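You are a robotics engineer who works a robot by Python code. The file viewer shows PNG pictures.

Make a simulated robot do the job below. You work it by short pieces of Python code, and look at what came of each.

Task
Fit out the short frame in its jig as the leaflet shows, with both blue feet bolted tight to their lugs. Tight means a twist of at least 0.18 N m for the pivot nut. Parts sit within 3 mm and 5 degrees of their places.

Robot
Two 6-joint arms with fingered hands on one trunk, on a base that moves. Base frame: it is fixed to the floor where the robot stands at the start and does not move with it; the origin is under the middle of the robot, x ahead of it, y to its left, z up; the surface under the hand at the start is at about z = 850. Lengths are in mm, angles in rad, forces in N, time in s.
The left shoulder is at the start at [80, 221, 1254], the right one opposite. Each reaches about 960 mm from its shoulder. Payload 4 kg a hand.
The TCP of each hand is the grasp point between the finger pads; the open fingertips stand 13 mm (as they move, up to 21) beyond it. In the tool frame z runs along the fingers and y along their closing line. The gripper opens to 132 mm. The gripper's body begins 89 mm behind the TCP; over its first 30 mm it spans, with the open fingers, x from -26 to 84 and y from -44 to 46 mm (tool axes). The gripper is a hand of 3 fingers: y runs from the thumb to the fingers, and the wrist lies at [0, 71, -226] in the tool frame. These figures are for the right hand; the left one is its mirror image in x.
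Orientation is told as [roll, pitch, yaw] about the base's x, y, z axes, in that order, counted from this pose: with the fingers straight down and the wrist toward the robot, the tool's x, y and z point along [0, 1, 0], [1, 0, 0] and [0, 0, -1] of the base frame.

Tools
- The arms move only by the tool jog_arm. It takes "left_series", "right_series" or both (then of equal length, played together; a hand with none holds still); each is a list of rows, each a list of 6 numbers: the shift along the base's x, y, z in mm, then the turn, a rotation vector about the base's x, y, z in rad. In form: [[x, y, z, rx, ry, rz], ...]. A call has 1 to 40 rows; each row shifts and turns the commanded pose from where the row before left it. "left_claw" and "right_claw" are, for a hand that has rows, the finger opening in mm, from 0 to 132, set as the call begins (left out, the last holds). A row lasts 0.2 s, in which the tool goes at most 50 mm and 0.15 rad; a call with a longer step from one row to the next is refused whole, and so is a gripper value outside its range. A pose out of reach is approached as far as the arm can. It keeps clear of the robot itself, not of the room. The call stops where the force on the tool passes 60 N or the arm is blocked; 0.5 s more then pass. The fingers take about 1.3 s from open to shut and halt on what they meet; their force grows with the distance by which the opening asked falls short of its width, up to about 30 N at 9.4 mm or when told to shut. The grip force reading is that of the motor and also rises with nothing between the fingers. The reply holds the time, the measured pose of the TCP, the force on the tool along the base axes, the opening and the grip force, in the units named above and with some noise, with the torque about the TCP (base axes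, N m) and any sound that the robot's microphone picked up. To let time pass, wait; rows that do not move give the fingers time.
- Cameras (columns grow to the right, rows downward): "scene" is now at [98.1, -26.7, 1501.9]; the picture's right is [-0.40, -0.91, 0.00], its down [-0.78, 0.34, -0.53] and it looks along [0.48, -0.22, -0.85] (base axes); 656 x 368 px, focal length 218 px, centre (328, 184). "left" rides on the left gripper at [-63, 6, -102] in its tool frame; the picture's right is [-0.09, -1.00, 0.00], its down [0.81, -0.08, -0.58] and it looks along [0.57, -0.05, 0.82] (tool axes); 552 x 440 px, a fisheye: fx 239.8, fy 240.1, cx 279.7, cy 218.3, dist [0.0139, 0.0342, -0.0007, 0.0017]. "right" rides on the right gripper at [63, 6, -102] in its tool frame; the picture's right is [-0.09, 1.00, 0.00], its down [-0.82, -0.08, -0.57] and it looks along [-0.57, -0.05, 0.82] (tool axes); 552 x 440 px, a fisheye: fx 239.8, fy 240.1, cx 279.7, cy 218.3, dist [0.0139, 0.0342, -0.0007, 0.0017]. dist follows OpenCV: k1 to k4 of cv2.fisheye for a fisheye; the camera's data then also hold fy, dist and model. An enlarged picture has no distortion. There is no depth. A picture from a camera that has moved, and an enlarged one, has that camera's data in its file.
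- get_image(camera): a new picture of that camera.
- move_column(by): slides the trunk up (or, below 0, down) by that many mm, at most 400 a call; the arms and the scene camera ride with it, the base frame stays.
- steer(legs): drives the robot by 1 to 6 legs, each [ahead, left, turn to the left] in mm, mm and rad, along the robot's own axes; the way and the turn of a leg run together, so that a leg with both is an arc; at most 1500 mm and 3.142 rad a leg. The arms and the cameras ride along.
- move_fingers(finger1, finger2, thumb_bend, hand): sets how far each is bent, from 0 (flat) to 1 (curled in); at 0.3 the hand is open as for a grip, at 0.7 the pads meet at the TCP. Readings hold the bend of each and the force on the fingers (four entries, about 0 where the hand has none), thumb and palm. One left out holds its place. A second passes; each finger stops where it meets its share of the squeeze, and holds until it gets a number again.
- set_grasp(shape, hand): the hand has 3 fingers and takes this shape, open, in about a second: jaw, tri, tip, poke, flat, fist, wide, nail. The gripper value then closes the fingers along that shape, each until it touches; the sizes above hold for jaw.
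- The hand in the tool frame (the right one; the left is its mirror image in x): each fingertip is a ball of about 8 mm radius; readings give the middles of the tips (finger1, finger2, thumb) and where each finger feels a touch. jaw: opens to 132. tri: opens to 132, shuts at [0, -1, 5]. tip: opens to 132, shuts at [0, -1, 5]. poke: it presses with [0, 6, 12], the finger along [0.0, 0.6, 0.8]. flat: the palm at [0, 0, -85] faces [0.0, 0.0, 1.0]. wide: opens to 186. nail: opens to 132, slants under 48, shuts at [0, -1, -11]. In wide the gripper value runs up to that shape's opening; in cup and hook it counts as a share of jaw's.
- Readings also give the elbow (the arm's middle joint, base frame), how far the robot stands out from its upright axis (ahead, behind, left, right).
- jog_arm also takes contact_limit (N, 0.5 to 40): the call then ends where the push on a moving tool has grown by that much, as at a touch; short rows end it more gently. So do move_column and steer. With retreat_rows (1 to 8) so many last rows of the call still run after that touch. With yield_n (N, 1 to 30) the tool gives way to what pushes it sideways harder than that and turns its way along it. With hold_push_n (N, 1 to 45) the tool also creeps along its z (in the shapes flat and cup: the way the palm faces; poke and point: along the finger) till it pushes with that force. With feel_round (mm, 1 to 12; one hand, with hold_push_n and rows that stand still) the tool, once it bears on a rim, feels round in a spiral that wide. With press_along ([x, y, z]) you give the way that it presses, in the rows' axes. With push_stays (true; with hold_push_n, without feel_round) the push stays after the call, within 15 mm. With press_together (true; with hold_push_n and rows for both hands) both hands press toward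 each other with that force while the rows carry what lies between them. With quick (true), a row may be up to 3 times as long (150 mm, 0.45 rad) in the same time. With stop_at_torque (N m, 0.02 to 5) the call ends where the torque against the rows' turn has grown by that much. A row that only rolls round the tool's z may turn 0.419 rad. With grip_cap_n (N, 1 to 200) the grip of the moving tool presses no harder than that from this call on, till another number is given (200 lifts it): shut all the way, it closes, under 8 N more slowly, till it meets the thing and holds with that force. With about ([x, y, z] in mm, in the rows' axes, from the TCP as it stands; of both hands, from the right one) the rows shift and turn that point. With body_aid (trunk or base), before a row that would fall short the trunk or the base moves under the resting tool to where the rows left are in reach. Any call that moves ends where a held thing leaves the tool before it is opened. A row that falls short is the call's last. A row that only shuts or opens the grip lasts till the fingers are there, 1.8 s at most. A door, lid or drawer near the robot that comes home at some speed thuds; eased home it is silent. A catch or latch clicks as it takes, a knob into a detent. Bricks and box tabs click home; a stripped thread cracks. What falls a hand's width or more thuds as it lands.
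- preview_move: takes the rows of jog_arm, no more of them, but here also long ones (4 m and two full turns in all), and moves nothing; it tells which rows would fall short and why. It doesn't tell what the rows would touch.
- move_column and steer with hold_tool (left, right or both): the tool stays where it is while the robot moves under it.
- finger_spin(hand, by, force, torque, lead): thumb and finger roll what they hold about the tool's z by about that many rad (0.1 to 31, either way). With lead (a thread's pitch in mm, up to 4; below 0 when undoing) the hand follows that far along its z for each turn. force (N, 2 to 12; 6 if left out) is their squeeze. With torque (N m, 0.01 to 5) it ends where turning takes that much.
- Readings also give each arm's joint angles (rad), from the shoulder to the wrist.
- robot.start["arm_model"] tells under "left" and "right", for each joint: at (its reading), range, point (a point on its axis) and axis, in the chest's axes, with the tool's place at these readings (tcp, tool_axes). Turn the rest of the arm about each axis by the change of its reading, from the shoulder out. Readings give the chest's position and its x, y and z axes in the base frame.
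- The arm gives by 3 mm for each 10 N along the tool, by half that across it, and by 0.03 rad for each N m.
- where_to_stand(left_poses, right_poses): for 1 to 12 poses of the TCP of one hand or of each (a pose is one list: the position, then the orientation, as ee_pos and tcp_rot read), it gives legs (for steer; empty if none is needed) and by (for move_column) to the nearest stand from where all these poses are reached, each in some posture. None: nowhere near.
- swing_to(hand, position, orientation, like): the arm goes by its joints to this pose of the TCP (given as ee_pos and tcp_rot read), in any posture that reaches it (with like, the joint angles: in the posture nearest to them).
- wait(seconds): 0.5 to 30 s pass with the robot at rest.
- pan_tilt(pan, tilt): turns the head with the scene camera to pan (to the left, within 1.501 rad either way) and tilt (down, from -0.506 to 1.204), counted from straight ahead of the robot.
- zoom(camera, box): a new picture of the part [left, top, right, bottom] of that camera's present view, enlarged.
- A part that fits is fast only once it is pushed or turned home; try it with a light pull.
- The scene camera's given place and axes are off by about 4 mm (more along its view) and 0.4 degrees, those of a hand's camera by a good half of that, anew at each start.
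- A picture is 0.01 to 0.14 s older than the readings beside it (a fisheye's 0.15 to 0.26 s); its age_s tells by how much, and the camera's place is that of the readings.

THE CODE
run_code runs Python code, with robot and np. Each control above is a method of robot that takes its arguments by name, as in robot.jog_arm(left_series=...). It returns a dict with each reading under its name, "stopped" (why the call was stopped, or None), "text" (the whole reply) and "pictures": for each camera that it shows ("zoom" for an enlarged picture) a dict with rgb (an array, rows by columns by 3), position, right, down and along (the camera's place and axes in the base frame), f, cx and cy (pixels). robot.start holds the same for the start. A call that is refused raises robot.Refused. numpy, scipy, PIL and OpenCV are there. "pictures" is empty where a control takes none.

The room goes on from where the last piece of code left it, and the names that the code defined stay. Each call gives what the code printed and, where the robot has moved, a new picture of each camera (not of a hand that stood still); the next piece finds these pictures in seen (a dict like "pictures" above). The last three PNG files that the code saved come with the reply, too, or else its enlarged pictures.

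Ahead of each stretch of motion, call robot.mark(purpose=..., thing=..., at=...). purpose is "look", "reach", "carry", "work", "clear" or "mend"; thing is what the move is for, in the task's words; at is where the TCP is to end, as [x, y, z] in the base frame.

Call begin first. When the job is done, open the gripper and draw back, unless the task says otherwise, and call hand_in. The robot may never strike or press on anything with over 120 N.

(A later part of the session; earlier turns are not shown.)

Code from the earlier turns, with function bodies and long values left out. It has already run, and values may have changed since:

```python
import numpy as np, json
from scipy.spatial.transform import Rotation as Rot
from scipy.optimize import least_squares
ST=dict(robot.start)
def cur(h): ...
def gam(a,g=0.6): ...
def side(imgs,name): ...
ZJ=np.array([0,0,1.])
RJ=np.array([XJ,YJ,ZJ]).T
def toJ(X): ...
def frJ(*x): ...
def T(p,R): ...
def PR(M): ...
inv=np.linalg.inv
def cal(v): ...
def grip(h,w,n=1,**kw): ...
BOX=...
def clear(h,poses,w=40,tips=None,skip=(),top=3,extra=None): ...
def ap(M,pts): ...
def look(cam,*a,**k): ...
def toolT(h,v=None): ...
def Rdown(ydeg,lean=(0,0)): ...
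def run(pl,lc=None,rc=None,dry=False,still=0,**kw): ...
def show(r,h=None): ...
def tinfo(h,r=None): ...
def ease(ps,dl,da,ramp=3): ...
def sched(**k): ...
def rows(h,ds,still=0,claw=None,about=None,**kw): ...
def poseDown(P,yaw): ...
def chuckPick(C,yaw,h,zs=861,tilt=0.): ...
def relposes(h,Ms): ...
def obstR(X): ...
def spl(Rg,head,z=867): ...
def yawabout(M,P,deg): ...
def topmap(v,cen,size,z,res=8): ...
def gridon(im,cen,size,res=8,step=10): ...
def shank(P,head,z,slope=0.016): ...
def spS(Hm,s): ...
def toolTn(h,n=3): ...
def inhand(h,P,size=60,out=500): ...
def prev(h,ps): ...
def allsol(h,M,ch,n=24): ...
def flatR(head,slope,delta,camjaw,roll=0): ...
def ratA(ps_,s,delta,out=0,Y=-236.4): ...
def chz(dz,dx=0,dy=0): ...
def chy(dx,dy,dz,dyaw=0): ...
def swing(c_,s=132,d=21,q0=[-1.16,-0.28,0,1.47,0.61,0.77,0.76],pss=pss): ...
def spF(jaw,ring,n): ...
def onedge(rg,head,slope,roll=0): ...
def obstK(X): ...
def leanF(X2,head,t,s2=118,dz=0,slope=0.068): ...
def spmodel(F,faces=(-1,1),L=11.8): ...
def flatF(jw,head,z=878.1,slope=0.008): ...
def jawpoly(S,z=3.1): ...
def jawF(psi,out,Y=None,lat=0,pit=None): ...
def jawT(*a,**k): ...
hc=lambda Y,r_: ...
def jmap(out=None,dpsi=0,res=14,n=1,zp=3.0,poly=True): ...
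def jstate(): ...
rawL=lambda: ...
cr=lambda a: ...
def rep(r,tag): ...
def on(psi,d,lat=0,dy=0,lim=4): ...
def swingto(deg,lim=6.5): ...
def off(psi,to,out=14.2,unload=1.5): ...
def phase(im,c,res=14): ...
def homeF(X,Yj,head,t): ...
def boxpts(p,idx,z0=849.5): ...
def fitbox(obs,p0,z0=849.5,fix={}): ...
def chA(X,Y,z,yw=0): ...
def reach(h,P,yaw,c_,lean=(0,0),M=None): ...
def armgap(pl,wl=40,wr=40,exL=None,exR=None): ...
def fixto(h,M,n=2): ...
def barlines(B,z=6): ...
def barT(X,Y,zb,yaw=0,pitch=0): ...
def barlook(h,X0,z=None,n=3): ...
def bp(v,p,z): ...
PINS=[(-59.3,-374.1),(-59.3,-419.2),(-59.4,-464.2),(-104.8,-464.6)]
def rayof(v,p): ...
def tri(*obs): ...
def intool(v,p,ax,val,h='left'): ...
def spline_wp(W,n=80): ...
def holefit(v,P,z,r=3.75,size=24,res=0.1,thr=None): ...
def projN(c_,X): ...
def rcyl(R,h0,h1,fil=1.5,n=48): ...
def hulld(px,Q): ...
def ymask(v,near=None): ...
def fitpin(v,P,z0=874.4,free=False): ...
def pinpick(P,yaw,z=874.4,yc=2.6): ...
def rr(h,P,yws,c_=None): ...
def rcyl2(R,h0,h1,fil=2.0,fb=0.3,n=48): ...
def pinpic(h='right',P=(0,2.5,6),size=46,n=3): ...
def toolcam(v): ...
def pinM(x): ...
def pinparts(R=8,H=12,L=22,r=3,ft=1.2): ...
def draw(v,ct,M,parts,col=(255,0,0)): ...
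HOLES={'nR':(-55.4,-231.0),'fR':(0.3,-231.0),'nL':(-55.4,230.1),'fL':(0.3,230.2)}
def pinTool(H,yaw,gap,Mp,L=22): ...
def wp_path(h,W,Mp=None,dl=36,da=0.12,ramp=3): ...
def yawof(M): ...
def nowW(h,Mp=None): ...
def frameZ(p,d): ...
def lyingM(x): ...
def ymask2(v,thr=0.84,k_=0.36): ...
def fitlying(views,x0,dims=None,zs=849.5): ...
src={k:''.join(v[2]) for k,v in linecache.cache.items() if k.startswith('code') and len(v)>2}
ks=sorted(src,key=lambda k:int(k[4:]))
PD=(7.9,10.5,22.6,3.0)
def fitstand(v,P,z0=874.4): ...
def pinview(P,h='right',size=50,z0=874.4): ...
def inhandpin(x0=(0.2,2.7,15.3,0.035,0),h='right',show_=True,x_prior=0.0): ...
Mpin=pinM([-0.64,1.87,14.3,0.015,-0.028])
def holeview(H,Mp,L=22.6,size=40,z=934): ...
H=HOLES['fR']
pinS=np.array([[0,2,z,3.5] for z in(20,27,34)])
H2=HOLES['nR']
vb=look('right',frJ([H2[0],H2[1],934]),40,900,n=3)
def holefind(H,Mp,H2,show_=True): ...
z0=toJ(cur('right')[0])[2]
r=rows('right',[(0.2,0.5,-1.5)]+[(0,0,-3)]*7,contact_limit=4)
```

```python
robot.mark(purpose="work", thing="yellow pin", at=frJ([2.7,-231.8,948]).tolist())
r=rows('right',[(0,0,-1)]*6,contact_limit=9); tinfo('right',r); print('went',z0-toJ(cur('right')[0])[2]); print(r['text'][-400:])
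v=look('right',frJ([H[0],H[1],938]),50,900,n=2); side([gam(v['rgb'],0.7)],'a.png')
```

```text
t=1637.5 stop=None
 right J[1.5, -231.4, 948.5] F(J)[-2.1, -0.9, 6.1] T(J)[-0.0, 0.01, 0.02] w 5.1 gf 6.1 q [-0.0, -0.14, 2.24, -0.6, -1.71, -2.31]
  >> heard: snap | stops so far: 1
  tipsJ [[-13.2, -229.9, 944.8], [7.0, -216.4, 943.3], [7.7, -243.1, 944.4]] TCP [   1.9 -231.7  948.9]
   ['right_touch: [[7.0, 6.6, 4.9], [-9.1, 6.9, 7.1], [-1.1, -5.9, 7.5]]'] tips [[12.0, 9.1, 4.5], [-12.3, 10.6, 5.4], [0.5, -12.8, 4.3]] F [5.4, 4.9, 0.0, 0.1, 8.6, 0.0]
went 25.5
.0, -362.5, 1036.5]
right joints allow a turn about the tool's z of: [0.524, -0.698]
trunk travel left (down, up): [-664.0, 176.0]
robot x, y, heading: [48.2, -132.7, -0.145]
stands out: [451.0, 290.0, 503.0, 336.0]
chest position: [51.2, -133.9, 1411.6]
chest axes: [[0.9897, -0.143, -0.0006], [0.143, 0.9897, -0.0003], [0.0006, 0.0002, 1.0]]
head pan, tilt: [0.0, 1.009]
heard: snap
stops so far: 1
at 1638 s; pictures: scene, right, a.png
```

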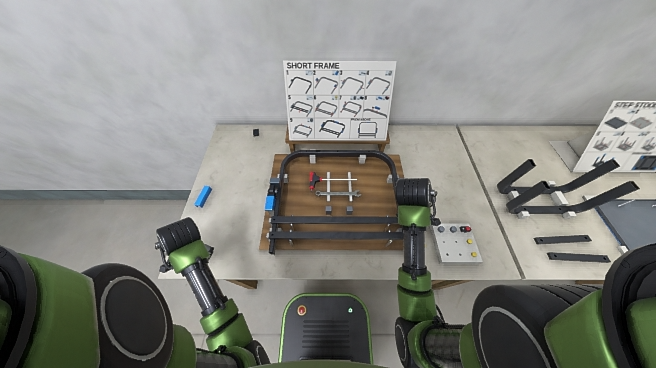

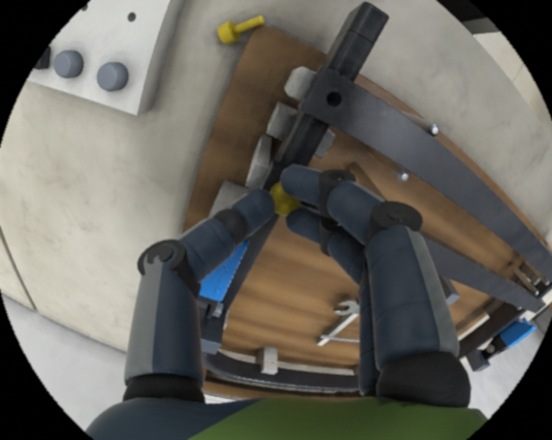

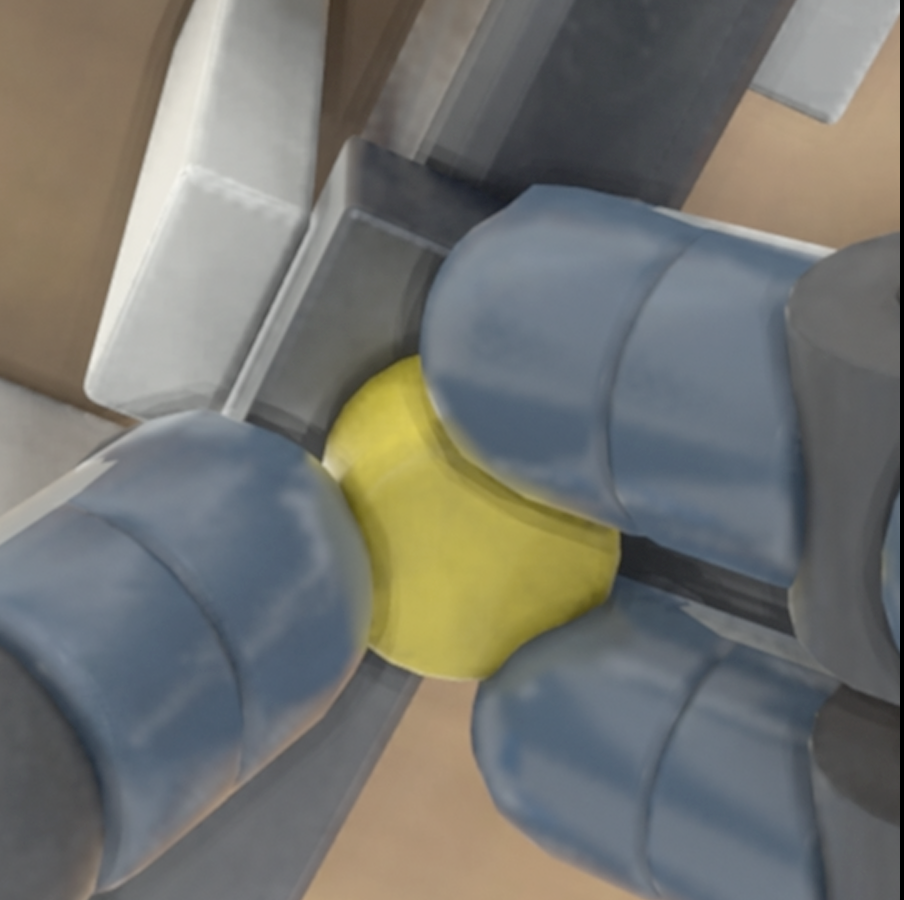

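```python
r=rows('right',[(0,0,1.3)]*3,still=3); tinfo('right',r); print(r.get('right_mean force'))
```

```text
t=1638.8 stop=None
 right J[1.6, -231.4, 949.0] F(J)[-1.2, -0.7, -0.1] T(J)[-0.05, -0.02, -0.01] w 5.1 gf 6.1 q [-0.0, -0.14, 2.24, -0.6, -1.71, -2.31]
  >> stops so far: 1
  tipsJ [[-13.1, -230.0, 945.1], [7.1, -216.5, 943.7], [7.8, -243.1, 944.7]] TCP [   1.9 -231.8  949.2]
   ['right_touch: [[6.3, 5.9, 6.5], [-7.5, 5.7, 5.6], [-0.4, -5.0, 5.9]]'] tips [[12.0, 9.1, 4.5], [-12.3, 10.6, 5.4], [0.5, -12.8, 4.3]] F [5.3, 3.2, 0.0, 0.0, 5.9, 0.0]
[-2.57, -0.06, -0.05]
at 1639 s; pictures: scene
```

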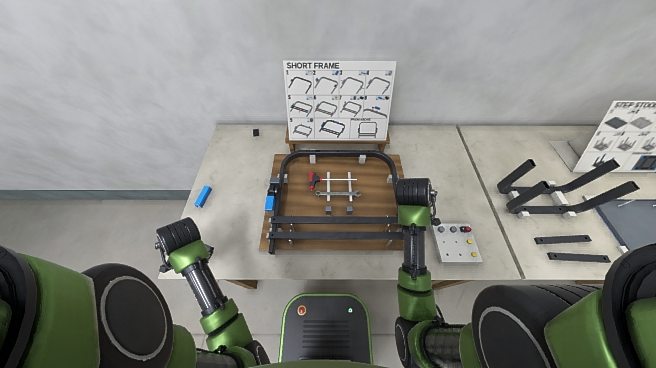

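```python
r=rows('right',[(0,0,1.0)]*2,still=3); tinfo('right',r); print(r.get('right_mean force'))
```

```text
t=1640.1 stop=None
 right J[2.6, -231.7, 951.5] F(J)[-2.4, 0.9, 2.4] T(J)[0.02, 0.0, 0.03] w 3.3 gf 6.5 q [-0.0, -0.13, 2.25, -0.6, -1.72, -2.32]
  >> stops so far: 1
  tipsJ [[-12.6, -230.9, 947.7], [8.9, -218.7, 946.8], [6.2, -238.8, 950.0]] TCP [   2.6 -231.7  951.9]
   ['right_touch: [[6.5, 6.4, 12.0], [-7.4, 6.9, 11.7], [0.2, -4.9, 7.8]]'] tips [[12.7, 8.2, 4.7], [-12.1, 8.0, 4.9], [0.4, -8.0, 1.8]] F [4.5, 2.4, 0.1, 0.0, 2.7, 0.1]
[-2.58, 0.23, 0.97]
at 1640 s; pictures: scene, right
```

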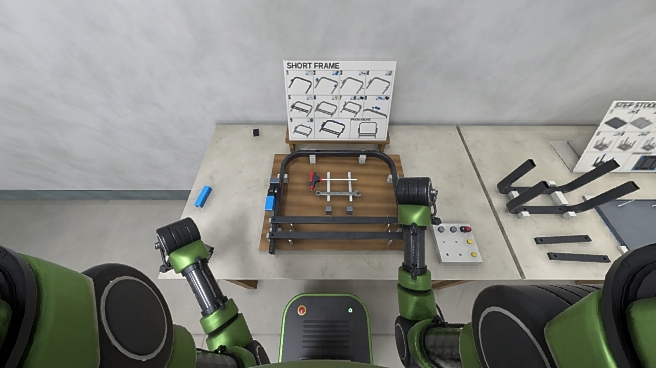

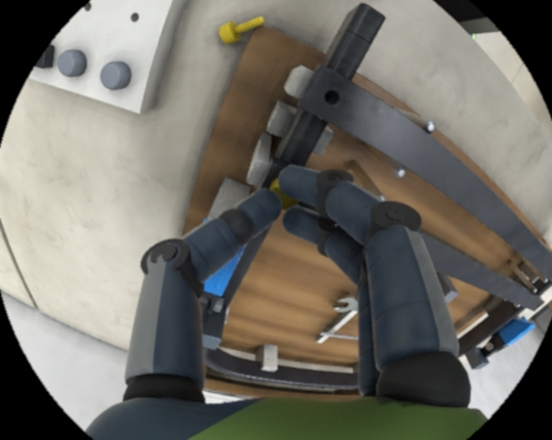

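```python
P=PINS[2]; YP=100
def chuckF(tilt=-2): # frame of a standing pin's base in the tool, as wanted at the grip
    return inv(chuckPick((0,0),0,2,874.4,tilt))@poseDown([0,0,874.4],0)
MCH=chuckF(); print(MCH.round(2))
W0=nowW('right',MCH)
ps=wp_path('right',[W0,W0+[-1,-3,16,0],[-22,-290,958,114],[-50,-410,925,104],[P[0],P[1],894,YP]],MCH,dl=34)
print(len(ps),[toJ(p).round().tolist() for p,_ in ps]); clear('right',ps[1:],22)
robot.mark(purpose="reach", thing="yellow pin", at=chuckPick(P,YP,2,874.4,-2)[:3,3].round(1).tolist())
r=run({'right':ps},rc=22,still=3)
x,im,Mt=pinview(P)
v=look('scene',frJ([0,-231,938]),50,800,n=3); c_=cal(v); o=draw(v,c_,poseDown([0.3,-231,934],0),pinparts(*PD)[:1]); side([im,o],'a.png')
```

```text
[[ 1.   -0.   -0.    0.  ]
 [ 0.    1.   -0.03  2.58]
 [ 0.    0.03  1.   15.  ]
 [ 0.    0.    0.    1.  ]]
12 [[3.0, -232.0, 952.0], [2.0, -232.0, 960.0], [-2.0, -243.0, 970.0], [-11.0, -267.0, 972.0], [-22.0, -298.0, 972.0], [-31.0, -331.0, 968.0], [-39.0, -362.0, 959.0], [-45.0, -394.0, 947.0], [-51.0, -424.0, 935.0], [-55.0, -446.0, 922.0], [-58.0, -461.0, 913.0], [-59.0, -467.0, 908.0]]
 clear right [('plate', (4.8, 10, 28)), ('footR', (5.8, 0, 28)), ('bar1', (12.4, 0, 14))]
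 right: 11 rows, ik err 0.0000, margins [1.13 0.33 0.26 2.27 0.26 0.47], end q [ 0.73 -0.05  0.    2.03 -0.39 -1.44 -2.54], elbow zmin 1035
t=1643.0 stop=None
 right J[-60.1, -466.9, 908.3] F(J)[0.0, -0.2, -0.2] T(J)[0.05, -0.01, -0.02] w 22.9 gf 0.1 q [0.74, -0.05, 2.03, -0.39, -1.44, -2.54]
  >> stops so far: 1
  right J [ -60.1 -466.9  908.3]  miss(J) [-1.2  0.3 -0.2] rot miss [ 2.  8. -3.]
 pin [ -58.78 -464.8 ] rms 1.11
 pin base in tool [-1.59  1.07 33.78] tool axis [-0.01  0.04 -1.  ]
at 1643 s; pictures: scene, right, a.png
```

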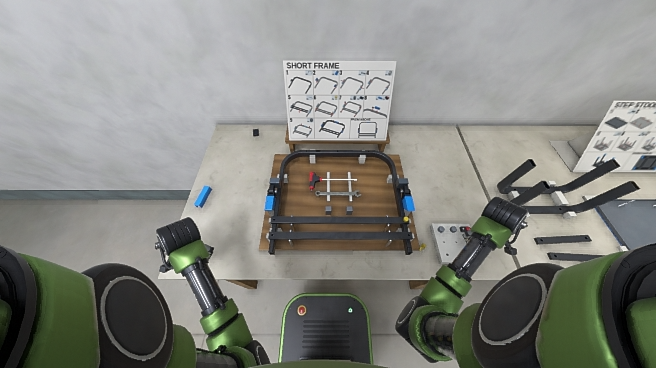

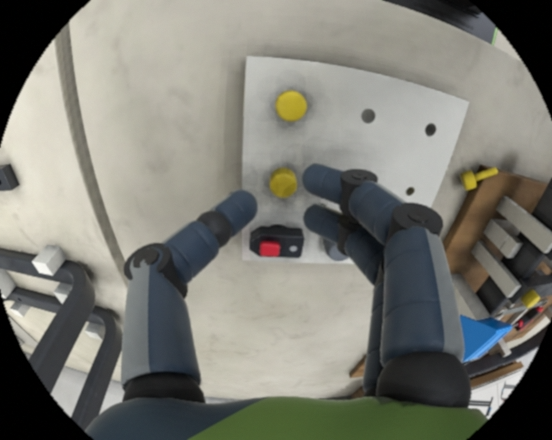

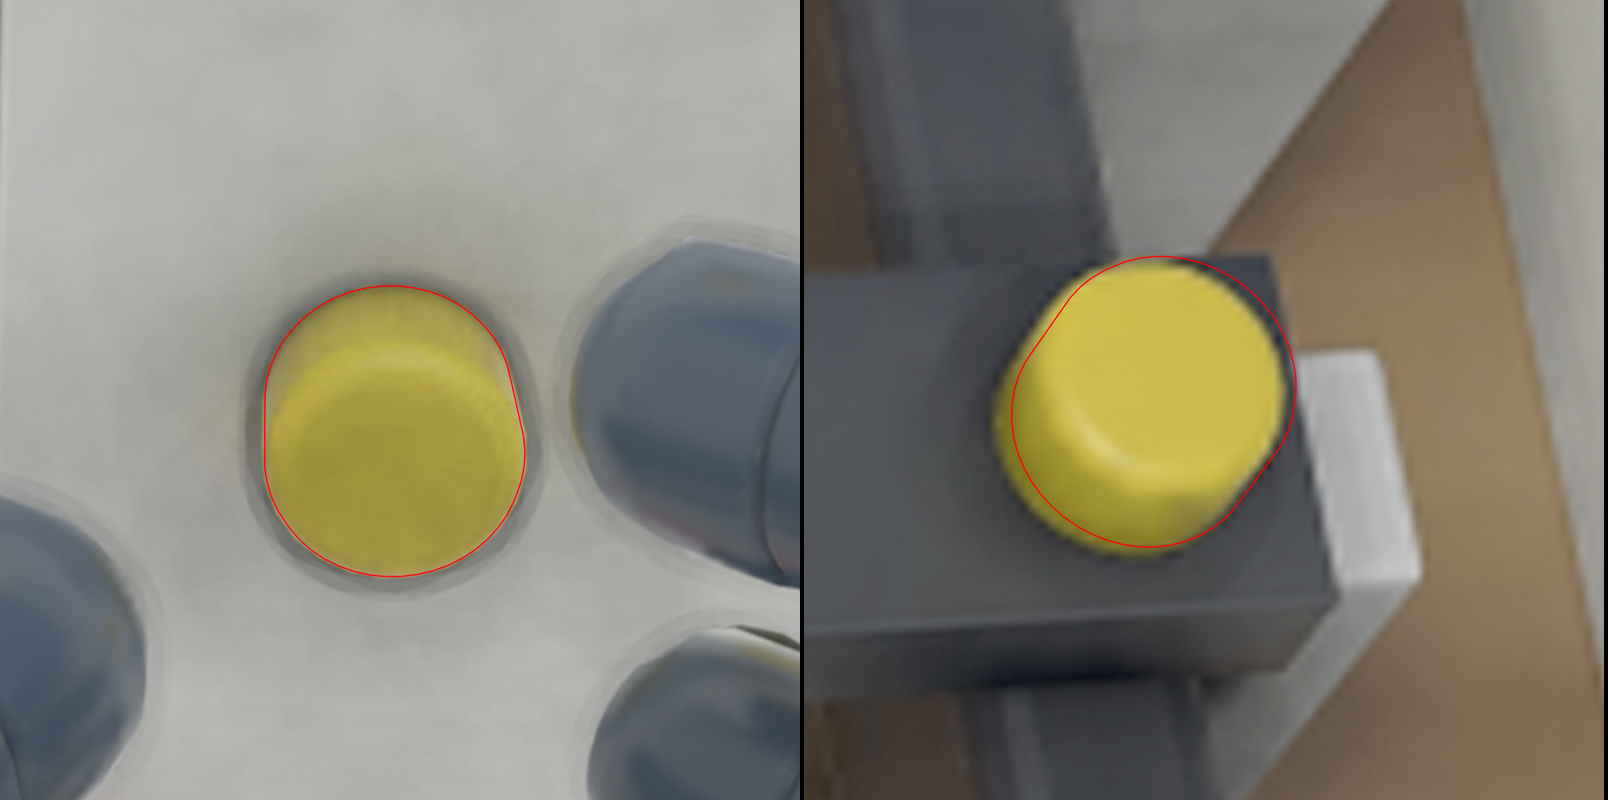

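```python
def missJ(h,ps): return RJ.T@(cur(h)[0]-ps[-1][0])
def downon(x,yaw,ms,z0=874.4):
    Mg=chuckPick(x,yaw,2.0,z0,-2); e,rv=fixto('right',Mg); d=e+0.7*ms*[1,1,0]; dz=d[2]+4
    r=rows('right',[(d[0]*0.6,d[1]*0.6,dz*0.35,*(rv/2)),(d[0]*0.4,d[1]*0.4,dz*0.35,*(rv/2)),(0,0,dz*0.3)]+[(0,0,-1.5)]*5,contact_limit=3)
    x2,im,Mt=pinview(x); tinfo('right',r); side([im],'a.png'); return ap(inv(Mt),[frJ([*x2,z0])])[0]
c=downon(x,YP,missJ('right',ps))
```

```text
to go [  1.6  -0.7 -18.9] [-1. -8.  4.]
t=1645.3 stop=stopped in row 8 (right hand): the force on the tool changed by as much as was asked; the commanded pose now lies on the row's line, as far along as the tool got
 right J[-58.0, -469.0, 891.4] F(J)[0.8, 0.2, 0.3] T(J)[-0.06, -0.01, 0.01] w 20.6 gf 0.0 q [0.74, -0.07, 2.0, -0.38, -1.38, -2.53]
  >> stops so far: 1 | stopped in row 8 (right hand): the force on the tool changed by as much as was asked; the commanded pose now lies on the row's line, as far along as the tool got
 pin [ -57.3  -464.78] rms 1.29
 pin base in tool [-1.05  3.12 17.12] tool axis [ 0.    0.04 -1.  ]
  tipsJ [[-72.1, -451.8, 886.7], [-49.7, -448.0, 887.1], [-54.4, -488.1, 886.5]] TCP [ -57.8 -468.6  891.4]
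   ['right_touch: [-, -, [2.9, -20.9, 15.3]]'] tips [[11.1, 18.9, 5.3], [-11.6, 18.7, 5.0], [0.2, -19.9, 4.2]] F [0.1, 0.1, 0.0, 0.1, 1.3, 0.1]
at 1645 s; pictures: scene, right, a.png
```

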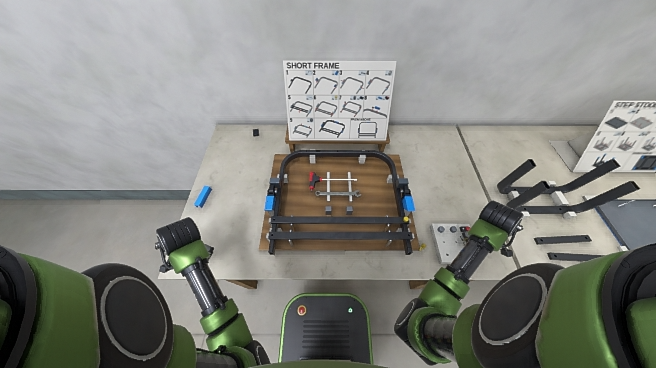

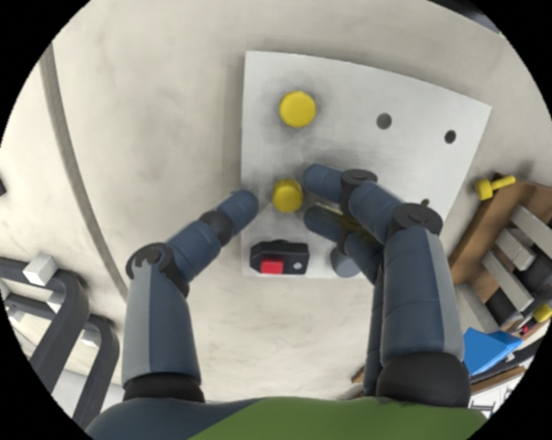

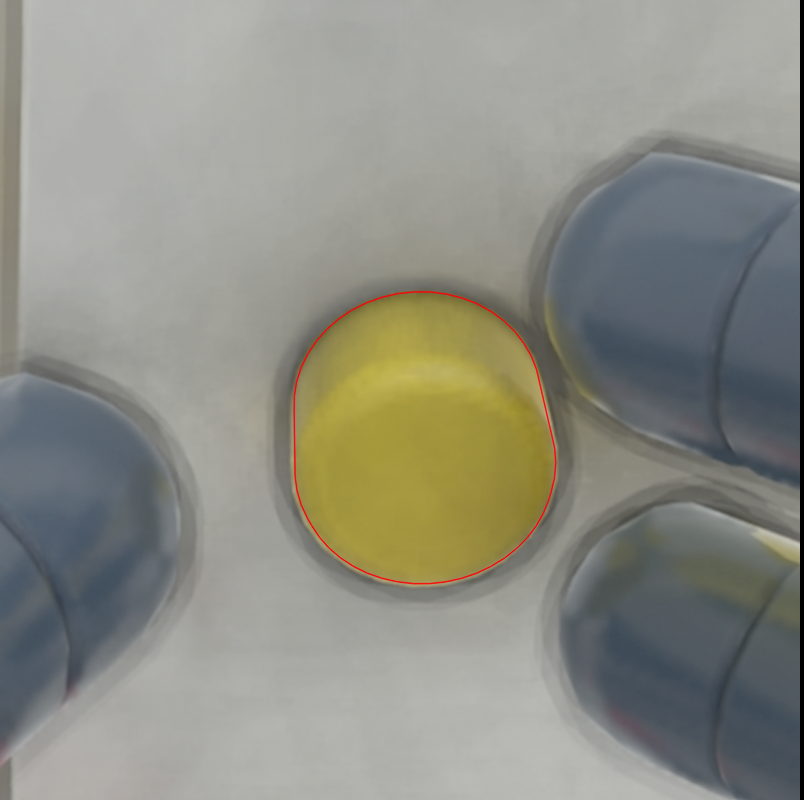

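```python
def gripok(r):
    ff=r['right_finger forces']; t=r.get('right_touch'); print(t); return ff[0]>1 and ff[1]>1 and ff[4]>2 and 3<r['right_width']<7
r=grip('right',0,2,grip_cap_n=6); tinfo('right',r)
if gripok(r):
    robot.mark(purpose="carry", thing="yellow pin", at=frJ([0,230,950]).tolist())
    r=rows('right',[(0,0,2),(0,0,6),(0,0,9),(0,0,10),(0,0,8)],still=2); tinfo('right',r)
    Mpin,xp,_=inhandpin()
```

```text
t=1646.8 stop=None
 right J[-59.0, -467.7, 890.3] F(J)[0.1, -0.5, 1.1] T(J)[0.0, -0.02, -0.03] w 6.2 gf 6.5 q [0.74, -0.07, 2.0, -0.38, -1.38, -2.53]
  >> stops so far: 1
  tips [[11.6, 11.3, 4.5], [-12.3, 11.6, 4.4], [0.1, -9.7, 4.8]] forces [3.1, 2.7, 0.0, 0.2, 5.7, 0.0]
  tipsJ [[-72.2, -458.5, 886.1], [-48.7, -454.0, 886.3], [-57.1, -477.1, 885.1]] TCP [ -58.8 -467.7  890.2]
   ['right_touch: [[7.1, 7.1, 6.3], [-6.9, 8.1, 6.2], [0.2, -3.6, 5.8]]'] tips [[11.6, 11.3, 4.5], [-12.3, 11.6, 4.4], [0.1, -9.7, 4.8]] F [3.1, 2.7, 0.0, 0.2, 5.7, 0.0]
[[7.1, 7.1, 6.3], [-6.9, 8.1, 6.2], [0.2, -3.6, 5.8]]
t=1648.5 stop=None
 right J[-58.8, -469.3, 924.8] F(J)[-0.8, -0.8, 1.0] T(J)[-0.0, 0.03, -0.02] w 5.5 gf 5.7 q [0.74, -0.04, 2.07, -0.38, -1.48, -2.57]
  >> stops so far: 1
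  tipsJ [[-71.7, -459.3, 920.7], [-48.2, -454.8, 921.0], [-56.6, -477.9, 919.8]] TCP [ -58.3 -468.5  924.9]
   ['right_touch: [[7.5, 7.2, 6.4], [-6.7, 8.2, 7.1], [0.4, -4.1, 5.7]]'] tips [[11.6, 11.3, 4.5], [-12.3, 11.6, 4.4], [0.1, -9.7, 4.8]] F [3.0, 2.5, 0.1, 0.1, 5.2, 0.0]
 pin in hand [-0.64  2.86 14.92] [2.8 0.1] rms 1.57 tip [-0.6  1.8 37.5]
at 1648 s; pictures: scene, right, a.png
```

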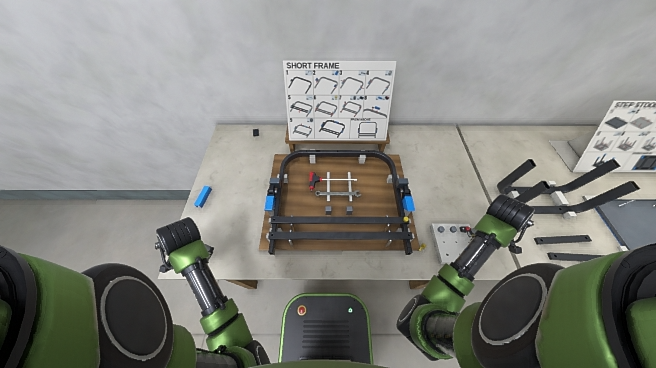

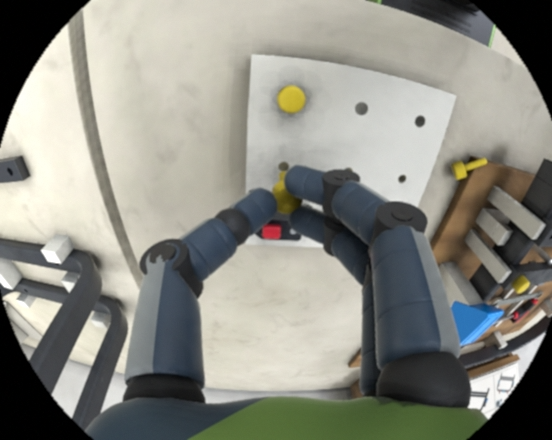

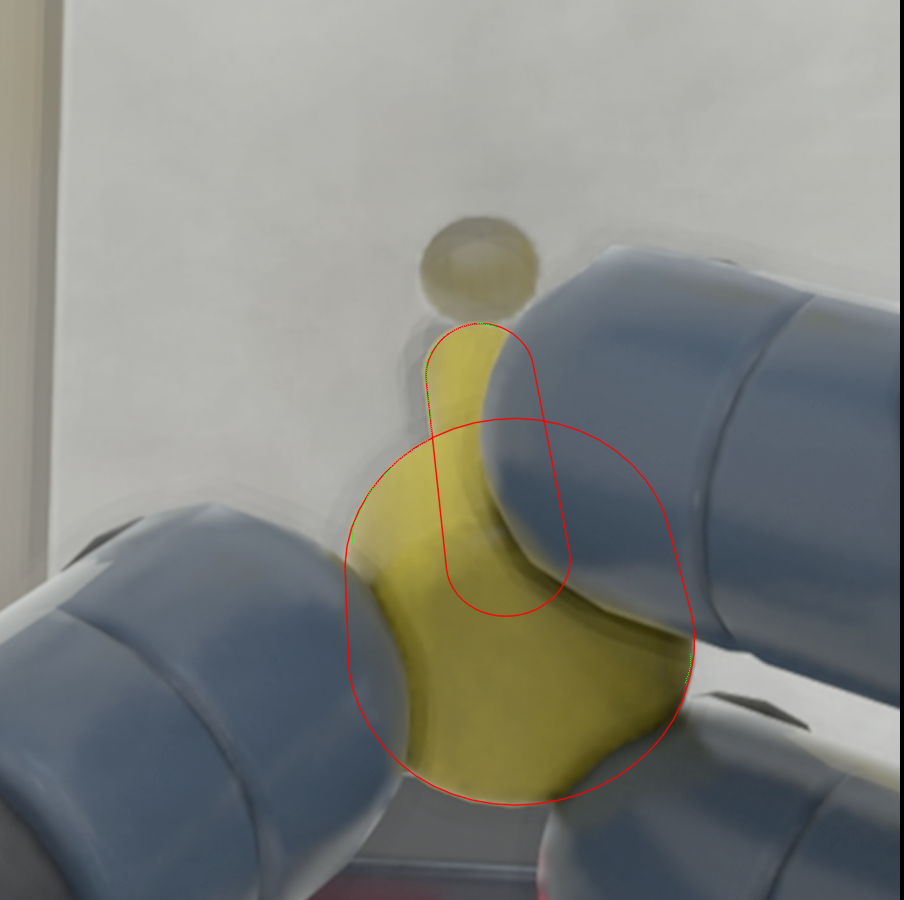

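```python
BOX['pinfR']=([-8,-239,934],[8.5,-223,944.6])
H=HOLES['fL']; H2=HOLES['nL']; W0=nowW('right',Mpin); YH=155
ps=wp_path('right',[W0,[-56,-425,942,103],[-40,-320,978,112],[-10,-100,988,128],[-2,120,985,147],[0,205,972,154],[H[0],H[1],962.5,YH]],Mpin,dl=36)
print(len(ps),[toJ(p).round().tolist() for p,_ in ps]); clear('right',ps[2:],8,tips=ST['right_fingertips'],extra=pinS)
pl=sched(left=([cur('left')],0),right=(ps,0)); print(armgap(pl,29,6)); run({'right':ps},dry=True)
Mend=pinTool(H,YH,-22.6,Mpin); clear('right',[PR(Mend)],22,skip=('bar1',))
```

```text
25 [[-59.0, -469.0, 925.0], [-59.0, -464.0, 930.0], [-58.0, -451.0, 942.0], [-57.0, -430.0, 956.0], [-53.0, -398.0, 972.0], [-47.0, -368.0, 983.0], [-41.0, -333.0, 992.0], [-36.0, -301.0, 995.0], [-30.0, -266.0, 997.0], [-25.0, -234.0, 999.0], [-20.0, -198.0, 1001.0], [-15.0, -166.0, 1002.0], [-11.0, -130.0, 1003.0], [-8.0, -94.0, 1003.0], [-7.0, -62.0, 1003.0], [-5.0, -26.0, 1002.0], [-4.0, 7.0, 1002.0], [-2.0, 43.0, 1001.0], [-1.0, 75.0, 1001.0], [-0.0, 111.0, 1000.0], [1.0, 144.0, 998.0], [2.0, 179.0, 992.0], [2.0, 204.0, 986.0], [3.0, 221.0, 980.0], [3.0, 227.0, 977.0]]
 clear right [('bar1', (5.6, 22, 55)), ('plate', (13.4, 0, 55)), ('stopsL', (13.8, 22, 55))]
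[276, 274, 271, 266, 259, 255, 252, 251, 252, 254, 255, 256, 254, 251, 246, 238, 230, 217, 198, 171, 144, 113, 91, 75, 69]
 right: 24 rows, ik err 0.0131, margins [0.87 0.32 0.16 2.14 0.   0.43], end q [-0.99  0.41  0.    1.63 -0.68 -1.86 -1.97], elbow zmin 1034
['right hand would fall short: row 16 (row 16: joint 5 at its end (1 is at the shoulder); short by 23.0 mm and 0.035 rad; another posture of the arm reaches the last pose; with body_aid the robot looks for a place from which the rows are in reach)']
 clear right [('stopsL', (5.1, 0, 14)), ('tubeL', (12.0, 0, 28)), ('footL', (12.4, 0, 28))]
at 1648 s; pictures: scene
```

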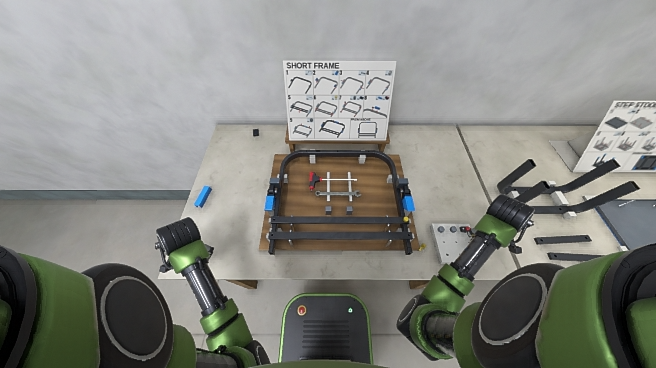

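```python
YH=162
ps=wp_path('right',[W0,[-56,-425,942,104],[-40,-320,976,118],[-10,-100,982,146],[-2,120,980,161],[0,205,970,162],[H[0],H[1],962.5,YH]],Mpin,dl=36)
clear('right',ps[2:],8,tips=ST['right_fingertips'],extra=pinS); Mend=pinTool(H,YH,-22.6,Mpin); clear('right',[PR(Mend)],22,skip=('bar1',))
pl=sched(left=([cur('left')],0),right=(ps,0)); print(min(armgap(pl,29,6)))
r=run({'right':ps},still=3); tinfo('right',r); ms=missJ('right',ps)
v,tip=holefind(H,Mpin,H2)
```

```text
clear right [('bar1', (5.6, 22, 55)), ('plate', (13.4, 0, 55)), ('stopsL', (13.8, 22, 55))]
 clear right [('stopsL', (5.1, 0, 14)), ('footL', (9.7, 0, 28)), ('tubeL', (11.8, 0, 28))]
73
 right: 24 rows, ik err 0.0000, margins [0.88 0.29 0.14 2.22 0.15 0.4 ], end q [-0.99  0.4   0.    1.66 -0.64 -1.8  -2.07], elbow zmin 1034
t=1649.8 stop=stopped in row 5 (right hand): the held thing left the tool; the commanded pose is now the measured one
 right J[-54.7, -427.1, 953.4] F(J)[-0.5, 0.0, -0.2] T(J)[0.0, 0.05, -0.04] w 0.1 gf 6.0 q [0.65, -0.07, 2.2, -0.39, -1.58, -2.58]
  >> stops so far: 1 | stopped in row 5 (right hand): the held thing left the tool; the commanded pose is now the measured one
  right J [ -54.7 -427.1  953.4]  miss(J) [ -57.6 -654.9  -23.8] rot miss [  -10.   -10. -1012.]
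Traceback (most recent call last):
  File "code496", line 5, in <module>
    r=run({'right':ps},still=3); tinfo('right',r); ms=missJ('right',ps)
  File "code69", line 21, in run
    if 'out of reach' in r['text'] or (r['stopped'] and 'contact_limit' not in kw): raise RuntimeError('move ended short')
                                                                                    ^^^^^^^^^^^^^^^^^^^^^^^^^^^^^^^^^^^^^^
RuntimeError: move ended short
at 1650 s; pictures: scene, right
```

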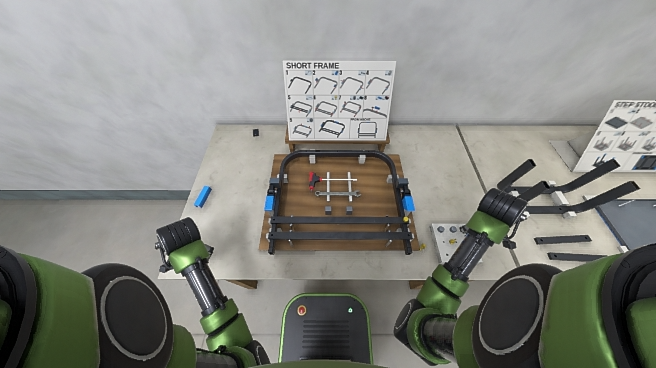

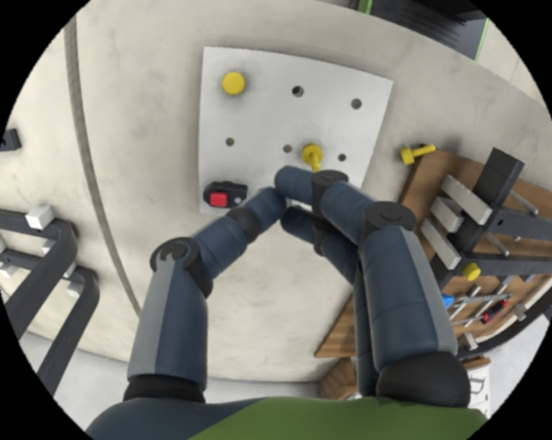

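```python
r=show(robot.wait(seconds=2.0),'right'); print(r['text'][-200:])
v=look('right',frJ([-50,-400,880]),130,800,n=2); v2=look('scene',frJ([-50,-400,880]),180,800,n=2); side([gam(v['rgb'],0.7),gam(v2['rgb'],0.7)],'a.png')
```

```text
t=1652.2 stop=None
 right J[-54.8, -427.3, 953.8] F(J)[-0.1, 0.3, -0.2] T(J)[-0.0, 0.02, 0.0] w 0.1 gf 6.0 q [0.65, -0.07, 2.2, -0.39, -1.58, -2.58]
  >> stops so far: 1
403.0, 290.0, 503.0, 532.0]
chest position: [50.8, -134.6, 1410.8]
chest axes: [[0.9897, -0.1429, -0.001], [0.1429, 0.9897, 0.0002], [0.001, -0.0004, 1.0]]
head pan, tilt: [0.0, 1.009]
stops so far: 1
at 1652 s; pictures: scene, a.png
```

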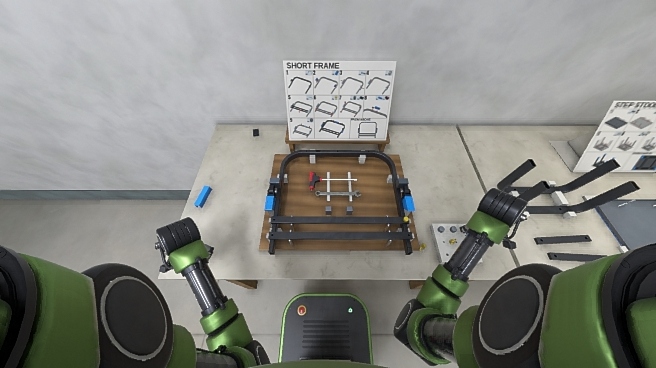

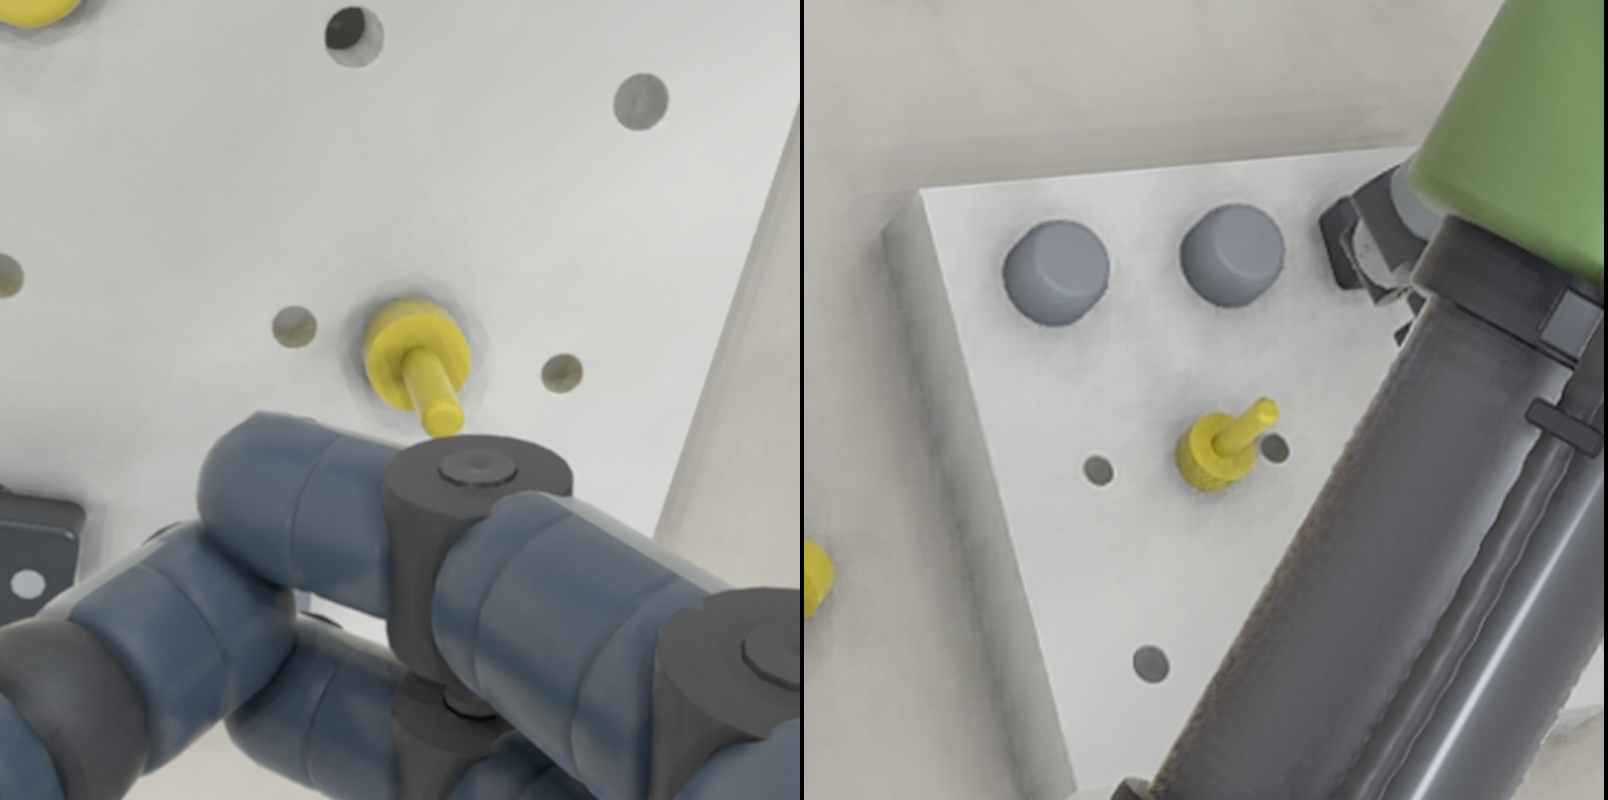

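```python
def fitup(views,P,z0=874.4):
    o=[]
    for v in views:
        c_=cal(v); c=ymask2(v)[::4]; a,b=pinparts(*PD,ft=0.9); MM=lambda x:T(frJ([x[0],x[1],z0+10.5]),RJ)
        s=least_squares(lambda x:np.minimum(hulld(projN(c_,ap(MM(x),a)),c),hulld(projN(c_,ap(MM(x),b)),c)),P,loss='soft_l1',f_scale=3); print(v['cam'],s.x.round(2),np.sqrt(np.mean(s.fun**2)).round(2)); o.append(draw(v,c_,MM(s.x),(a,b)))
    side(o,'a.png')
va=look('right',frJ([-60,-403,888]),60,800,n=3); vs_=look('scene',frJ([-60,-403,888]),60,800,n=3); fitup([va,vs_],[-60,-403])
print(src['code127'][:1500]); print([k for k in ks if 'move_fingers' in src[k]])
```

```text
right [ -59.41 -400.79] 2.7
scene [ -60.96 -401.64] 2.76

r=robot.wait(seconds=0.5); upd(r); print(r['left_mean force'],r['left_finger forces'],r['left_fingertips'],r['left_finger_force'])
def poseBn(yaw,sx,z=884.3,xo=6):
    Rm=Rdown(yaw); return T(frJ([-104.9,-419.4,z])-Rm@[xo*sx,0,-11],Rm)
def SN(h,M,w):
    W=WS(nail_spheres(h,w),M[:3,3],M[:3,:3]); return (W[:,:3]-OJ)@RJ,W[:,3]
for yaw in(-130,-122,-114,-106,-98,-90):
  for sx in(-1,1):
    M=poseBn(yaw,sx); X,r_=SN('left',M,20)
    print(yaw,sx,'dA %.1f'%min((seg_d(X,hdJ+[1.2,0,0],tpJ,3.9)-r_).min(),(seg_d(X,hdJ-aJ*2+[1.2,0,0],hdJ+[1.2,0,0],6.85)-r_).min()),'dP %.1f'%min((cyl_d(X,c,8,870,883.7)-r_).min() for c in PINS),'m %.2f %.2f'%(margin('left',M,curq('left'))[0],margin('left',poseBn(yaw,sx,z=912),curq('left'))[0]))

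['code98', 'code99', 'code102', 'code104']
at 1652 s; pictures: a.png
```

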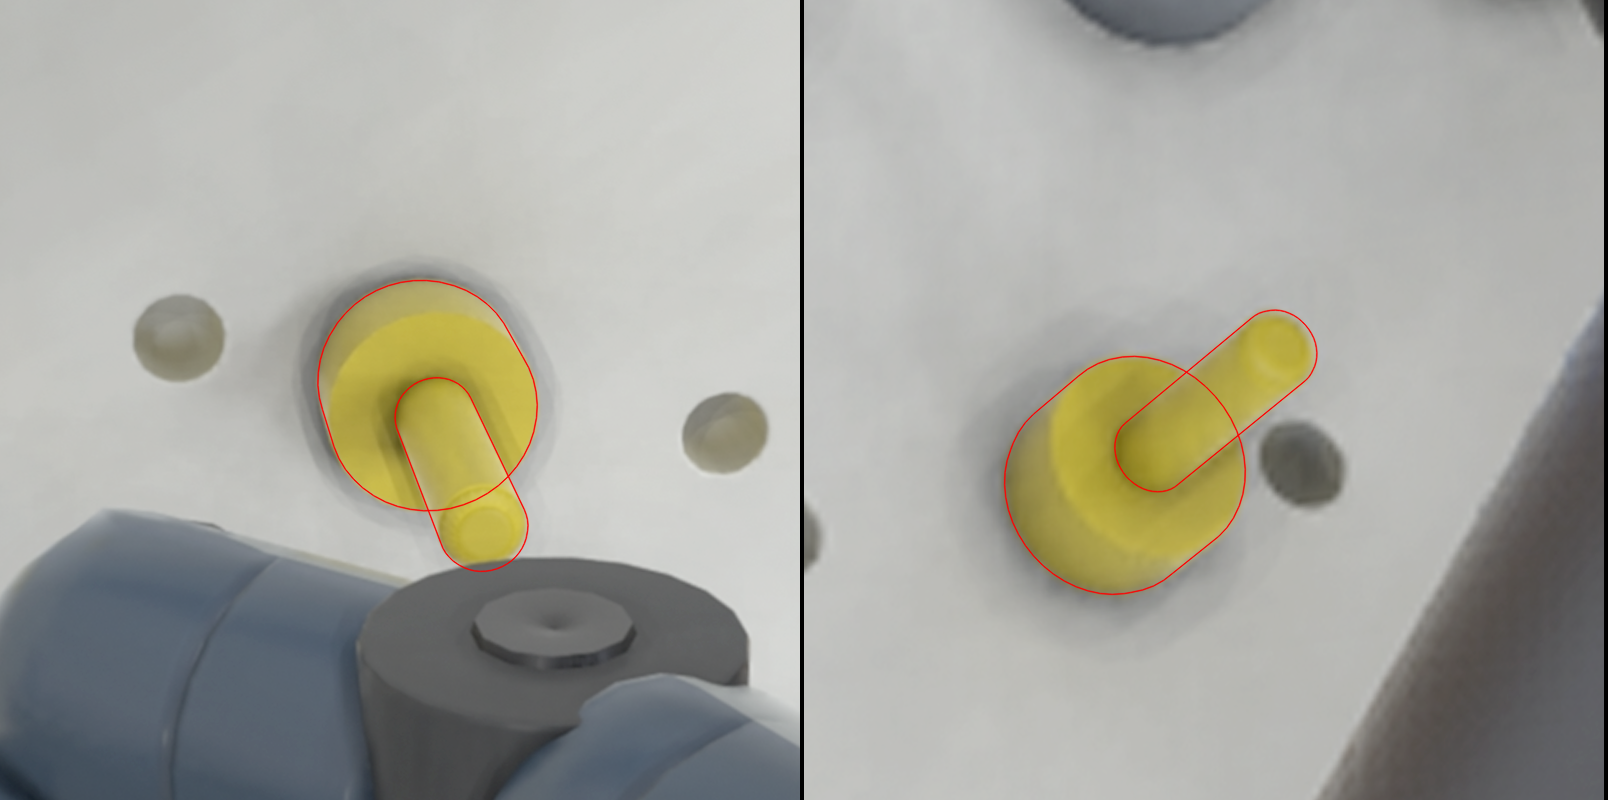

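```python
BOX['upPin']=([-68.5,-409.5,874],[-52,-393,908])
def pinchPose(P,yaw,z,sx=1,yc=-0.3,tilt=0):
    R_=Rdown(yaw)@Rot.from_rotvec([np.radians(tilt),0,0]).as_matrix(); return T(frJ([P[0],P[1],z])-R_@np.array([6.0*sx,yc,-1.5]),R_)
P=PINS[3]; YP=95; rr('right',[P[0]+6,P[1],874],[85,95,105])
Mh=pinchPose(P,YP,874.4+22); Mc=toolT('right'); mid=T((0.3*Mc[:3,3]+0.7*Mh[:3,3])+ZJ*22,Mh[:3,:3])
robot.mark(purpose="reach", thing="yellow pin", at=pinchPose(P,YP,874.4)[:3,3].round(1).tolist())
r=show(robot.set_grasp(shape='nail',hand='right'),'right')
ps=ease(relposes('right',[mid,Mh]),14,0.1,3); print(len(ps)); clear('right',ps,24)
r=run({'right':ps},rc=24,still=3); tinfo('right',r); ms=missJ('right',ps)
x,im,Mt=pinview(P); side([im],'a.png')
```

```text
right [-98.8, -464.6, 874] 85 0.32 [ 0.76 -0.14  2.01 -0.53 -1.42 -2.29]
  right [-98.8, -464.6, 874] 95 0.3 [ 0.79 -0.16  2.03 -0.44 -1.32 -2.46]
  right [-98.8, -464.6, 874] 105 0.28 [ 0.82 -0.18  2.05 -0.32 -1.25 -2.65]
t=1653.1 stop=None
 right J[-54.8, -427.3, 953.8] F(J)[-0.2, -0.1, -0.6] T(J)[0.02, 0.0, -0.03] w 131.7 gf 0.2 q [0.65, -0.07, 2.2, -0.39, -1.58, -2.58]
  >> stops so far: 1
11
 clear right [('plate', (-8.0, 10, 0)), ('upPin', (19.2, 8, 19)), ('table', (30.1, 10, 14))]
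 right: 10 rows, ik err 0.0000, margins [1.09 0.31 0.37 2.4  0.43 0.43], end q [ 0.78 -0.15  0.    2.08 -0.44 -1.38 -2.48], elbow zmin 1034
t=1655.8 stop=None
 right J[-98.6, -463.9, 895.4] F(J)[0.0, -0.1, 0.2] T(J)[0.04, -0.0, -0.01] w 24.5 gf 0.1 q [0.79, -0.15, 2.09, -0.44, -1.38, -2.48]
  >> stops so far: 1
  right J [ -98.6 -463.9  895.4]  miss(J) [ 0.4 -0.3  1.4] rot miss [-5. -0. -2.]
  tipsJ [[-112.7, -445.0, 906.3], [-88.5, -442.8, 906.1], [-97.2, -485.0, 907.1]] TCP [ -98.9 -464.1  895.7]
   [] tips [[12.1, 20.2, -10.7], [-12.2, 20.4, -10.5], [0.1, -21.0, -11.4]] F [0.0, 0.0, 0.0, 0.1, 0.0, 0.0]
 pin [-103.67 -464.65] rms 0.87
 pin base in tool [ 4.79 -0.06 21.29] tool axis [ 0. -0. -1.]
at 1656 s; pictures: scene, right, a.png
```

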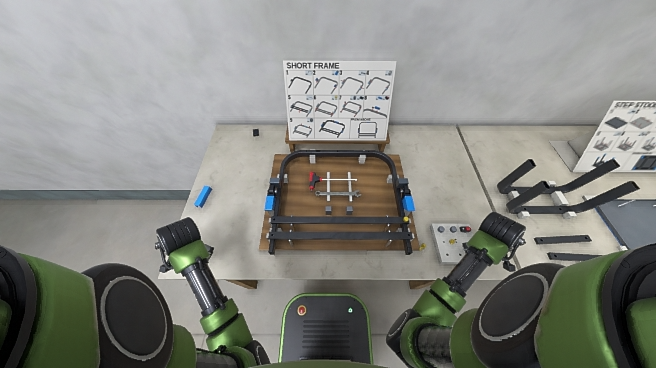

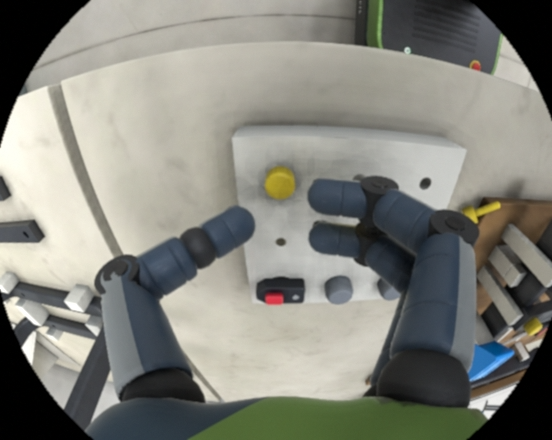

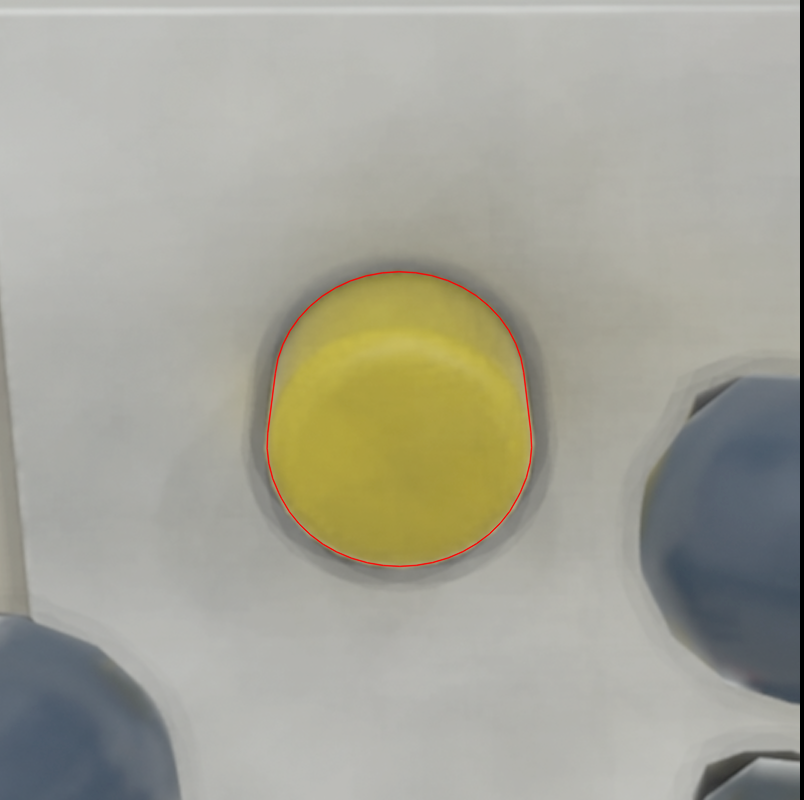

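```python
Mg=pinchPose(x,YP,874.4); e,rv=fixto('right',Mg); d=e+0.7*ms*[1,1,0]-[0.3,0,0]; dz=d[2]+4
r=rows('right',[(d[0]*0.6,d[1]*0.6,dz*0.35,*(rv/2)),(d[0]*0.4,d[1]*0.4,dz*0.35,*(rv/2)),(0,0,dz*0.3)]+[(0,0,-1.5)]*5,contact_limit=3)
x2,im,Mt=pinview(x); tinfo('right',r); side([im],'a.png')
```

```text
to go [  1.1   0.2 -22.7] [2. 0. 2.]
t=1658.2 stop=stopped in row 8 (right hand): the force on the tool changed by as much as was asked; the commanded pose now lies on the row's line, as far along as the tool got
 right J[-99.0, -464.2, 873.7] F(J)[0.0, 0.0, 1.2] T(J)[-0.04, -0.02, 0.04] w 24.9 gf 0.0 q [0.78, -0.17, 2.04, -0.44, -1.32, -2.45]
  >> stops so far: 1 | stopped in row 8 (right hand): the force on the tool changed by as much as was asked; the commanded pose now lies on the row's line, as far along as the tool got
 pin [-104.05 -465.42] rms 1.07
 pin base in tool [ 5.3  -0.94 -0.49] tool axis [ 0. -0. -1.]
  tipsJ [[-112.6, -444.9, 884.5], [-88.4, -442.6, 884.3], [-97.2, -484.9, 885.4]] TCP [ -98.8 -464.   873.9]
   ['right_touch: [-, -, [-0.7, -19.7, -1.3]]'] tips [[12.1, 20.2, -10.7], [-12.2, 20.4, -10.5], [0.1, -21.0, -11.4]] F [0.1, 0.1, 0.0, 0.1, 1.5, 0.0]
at 1658 s; pictures: scene, right, a.png
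```

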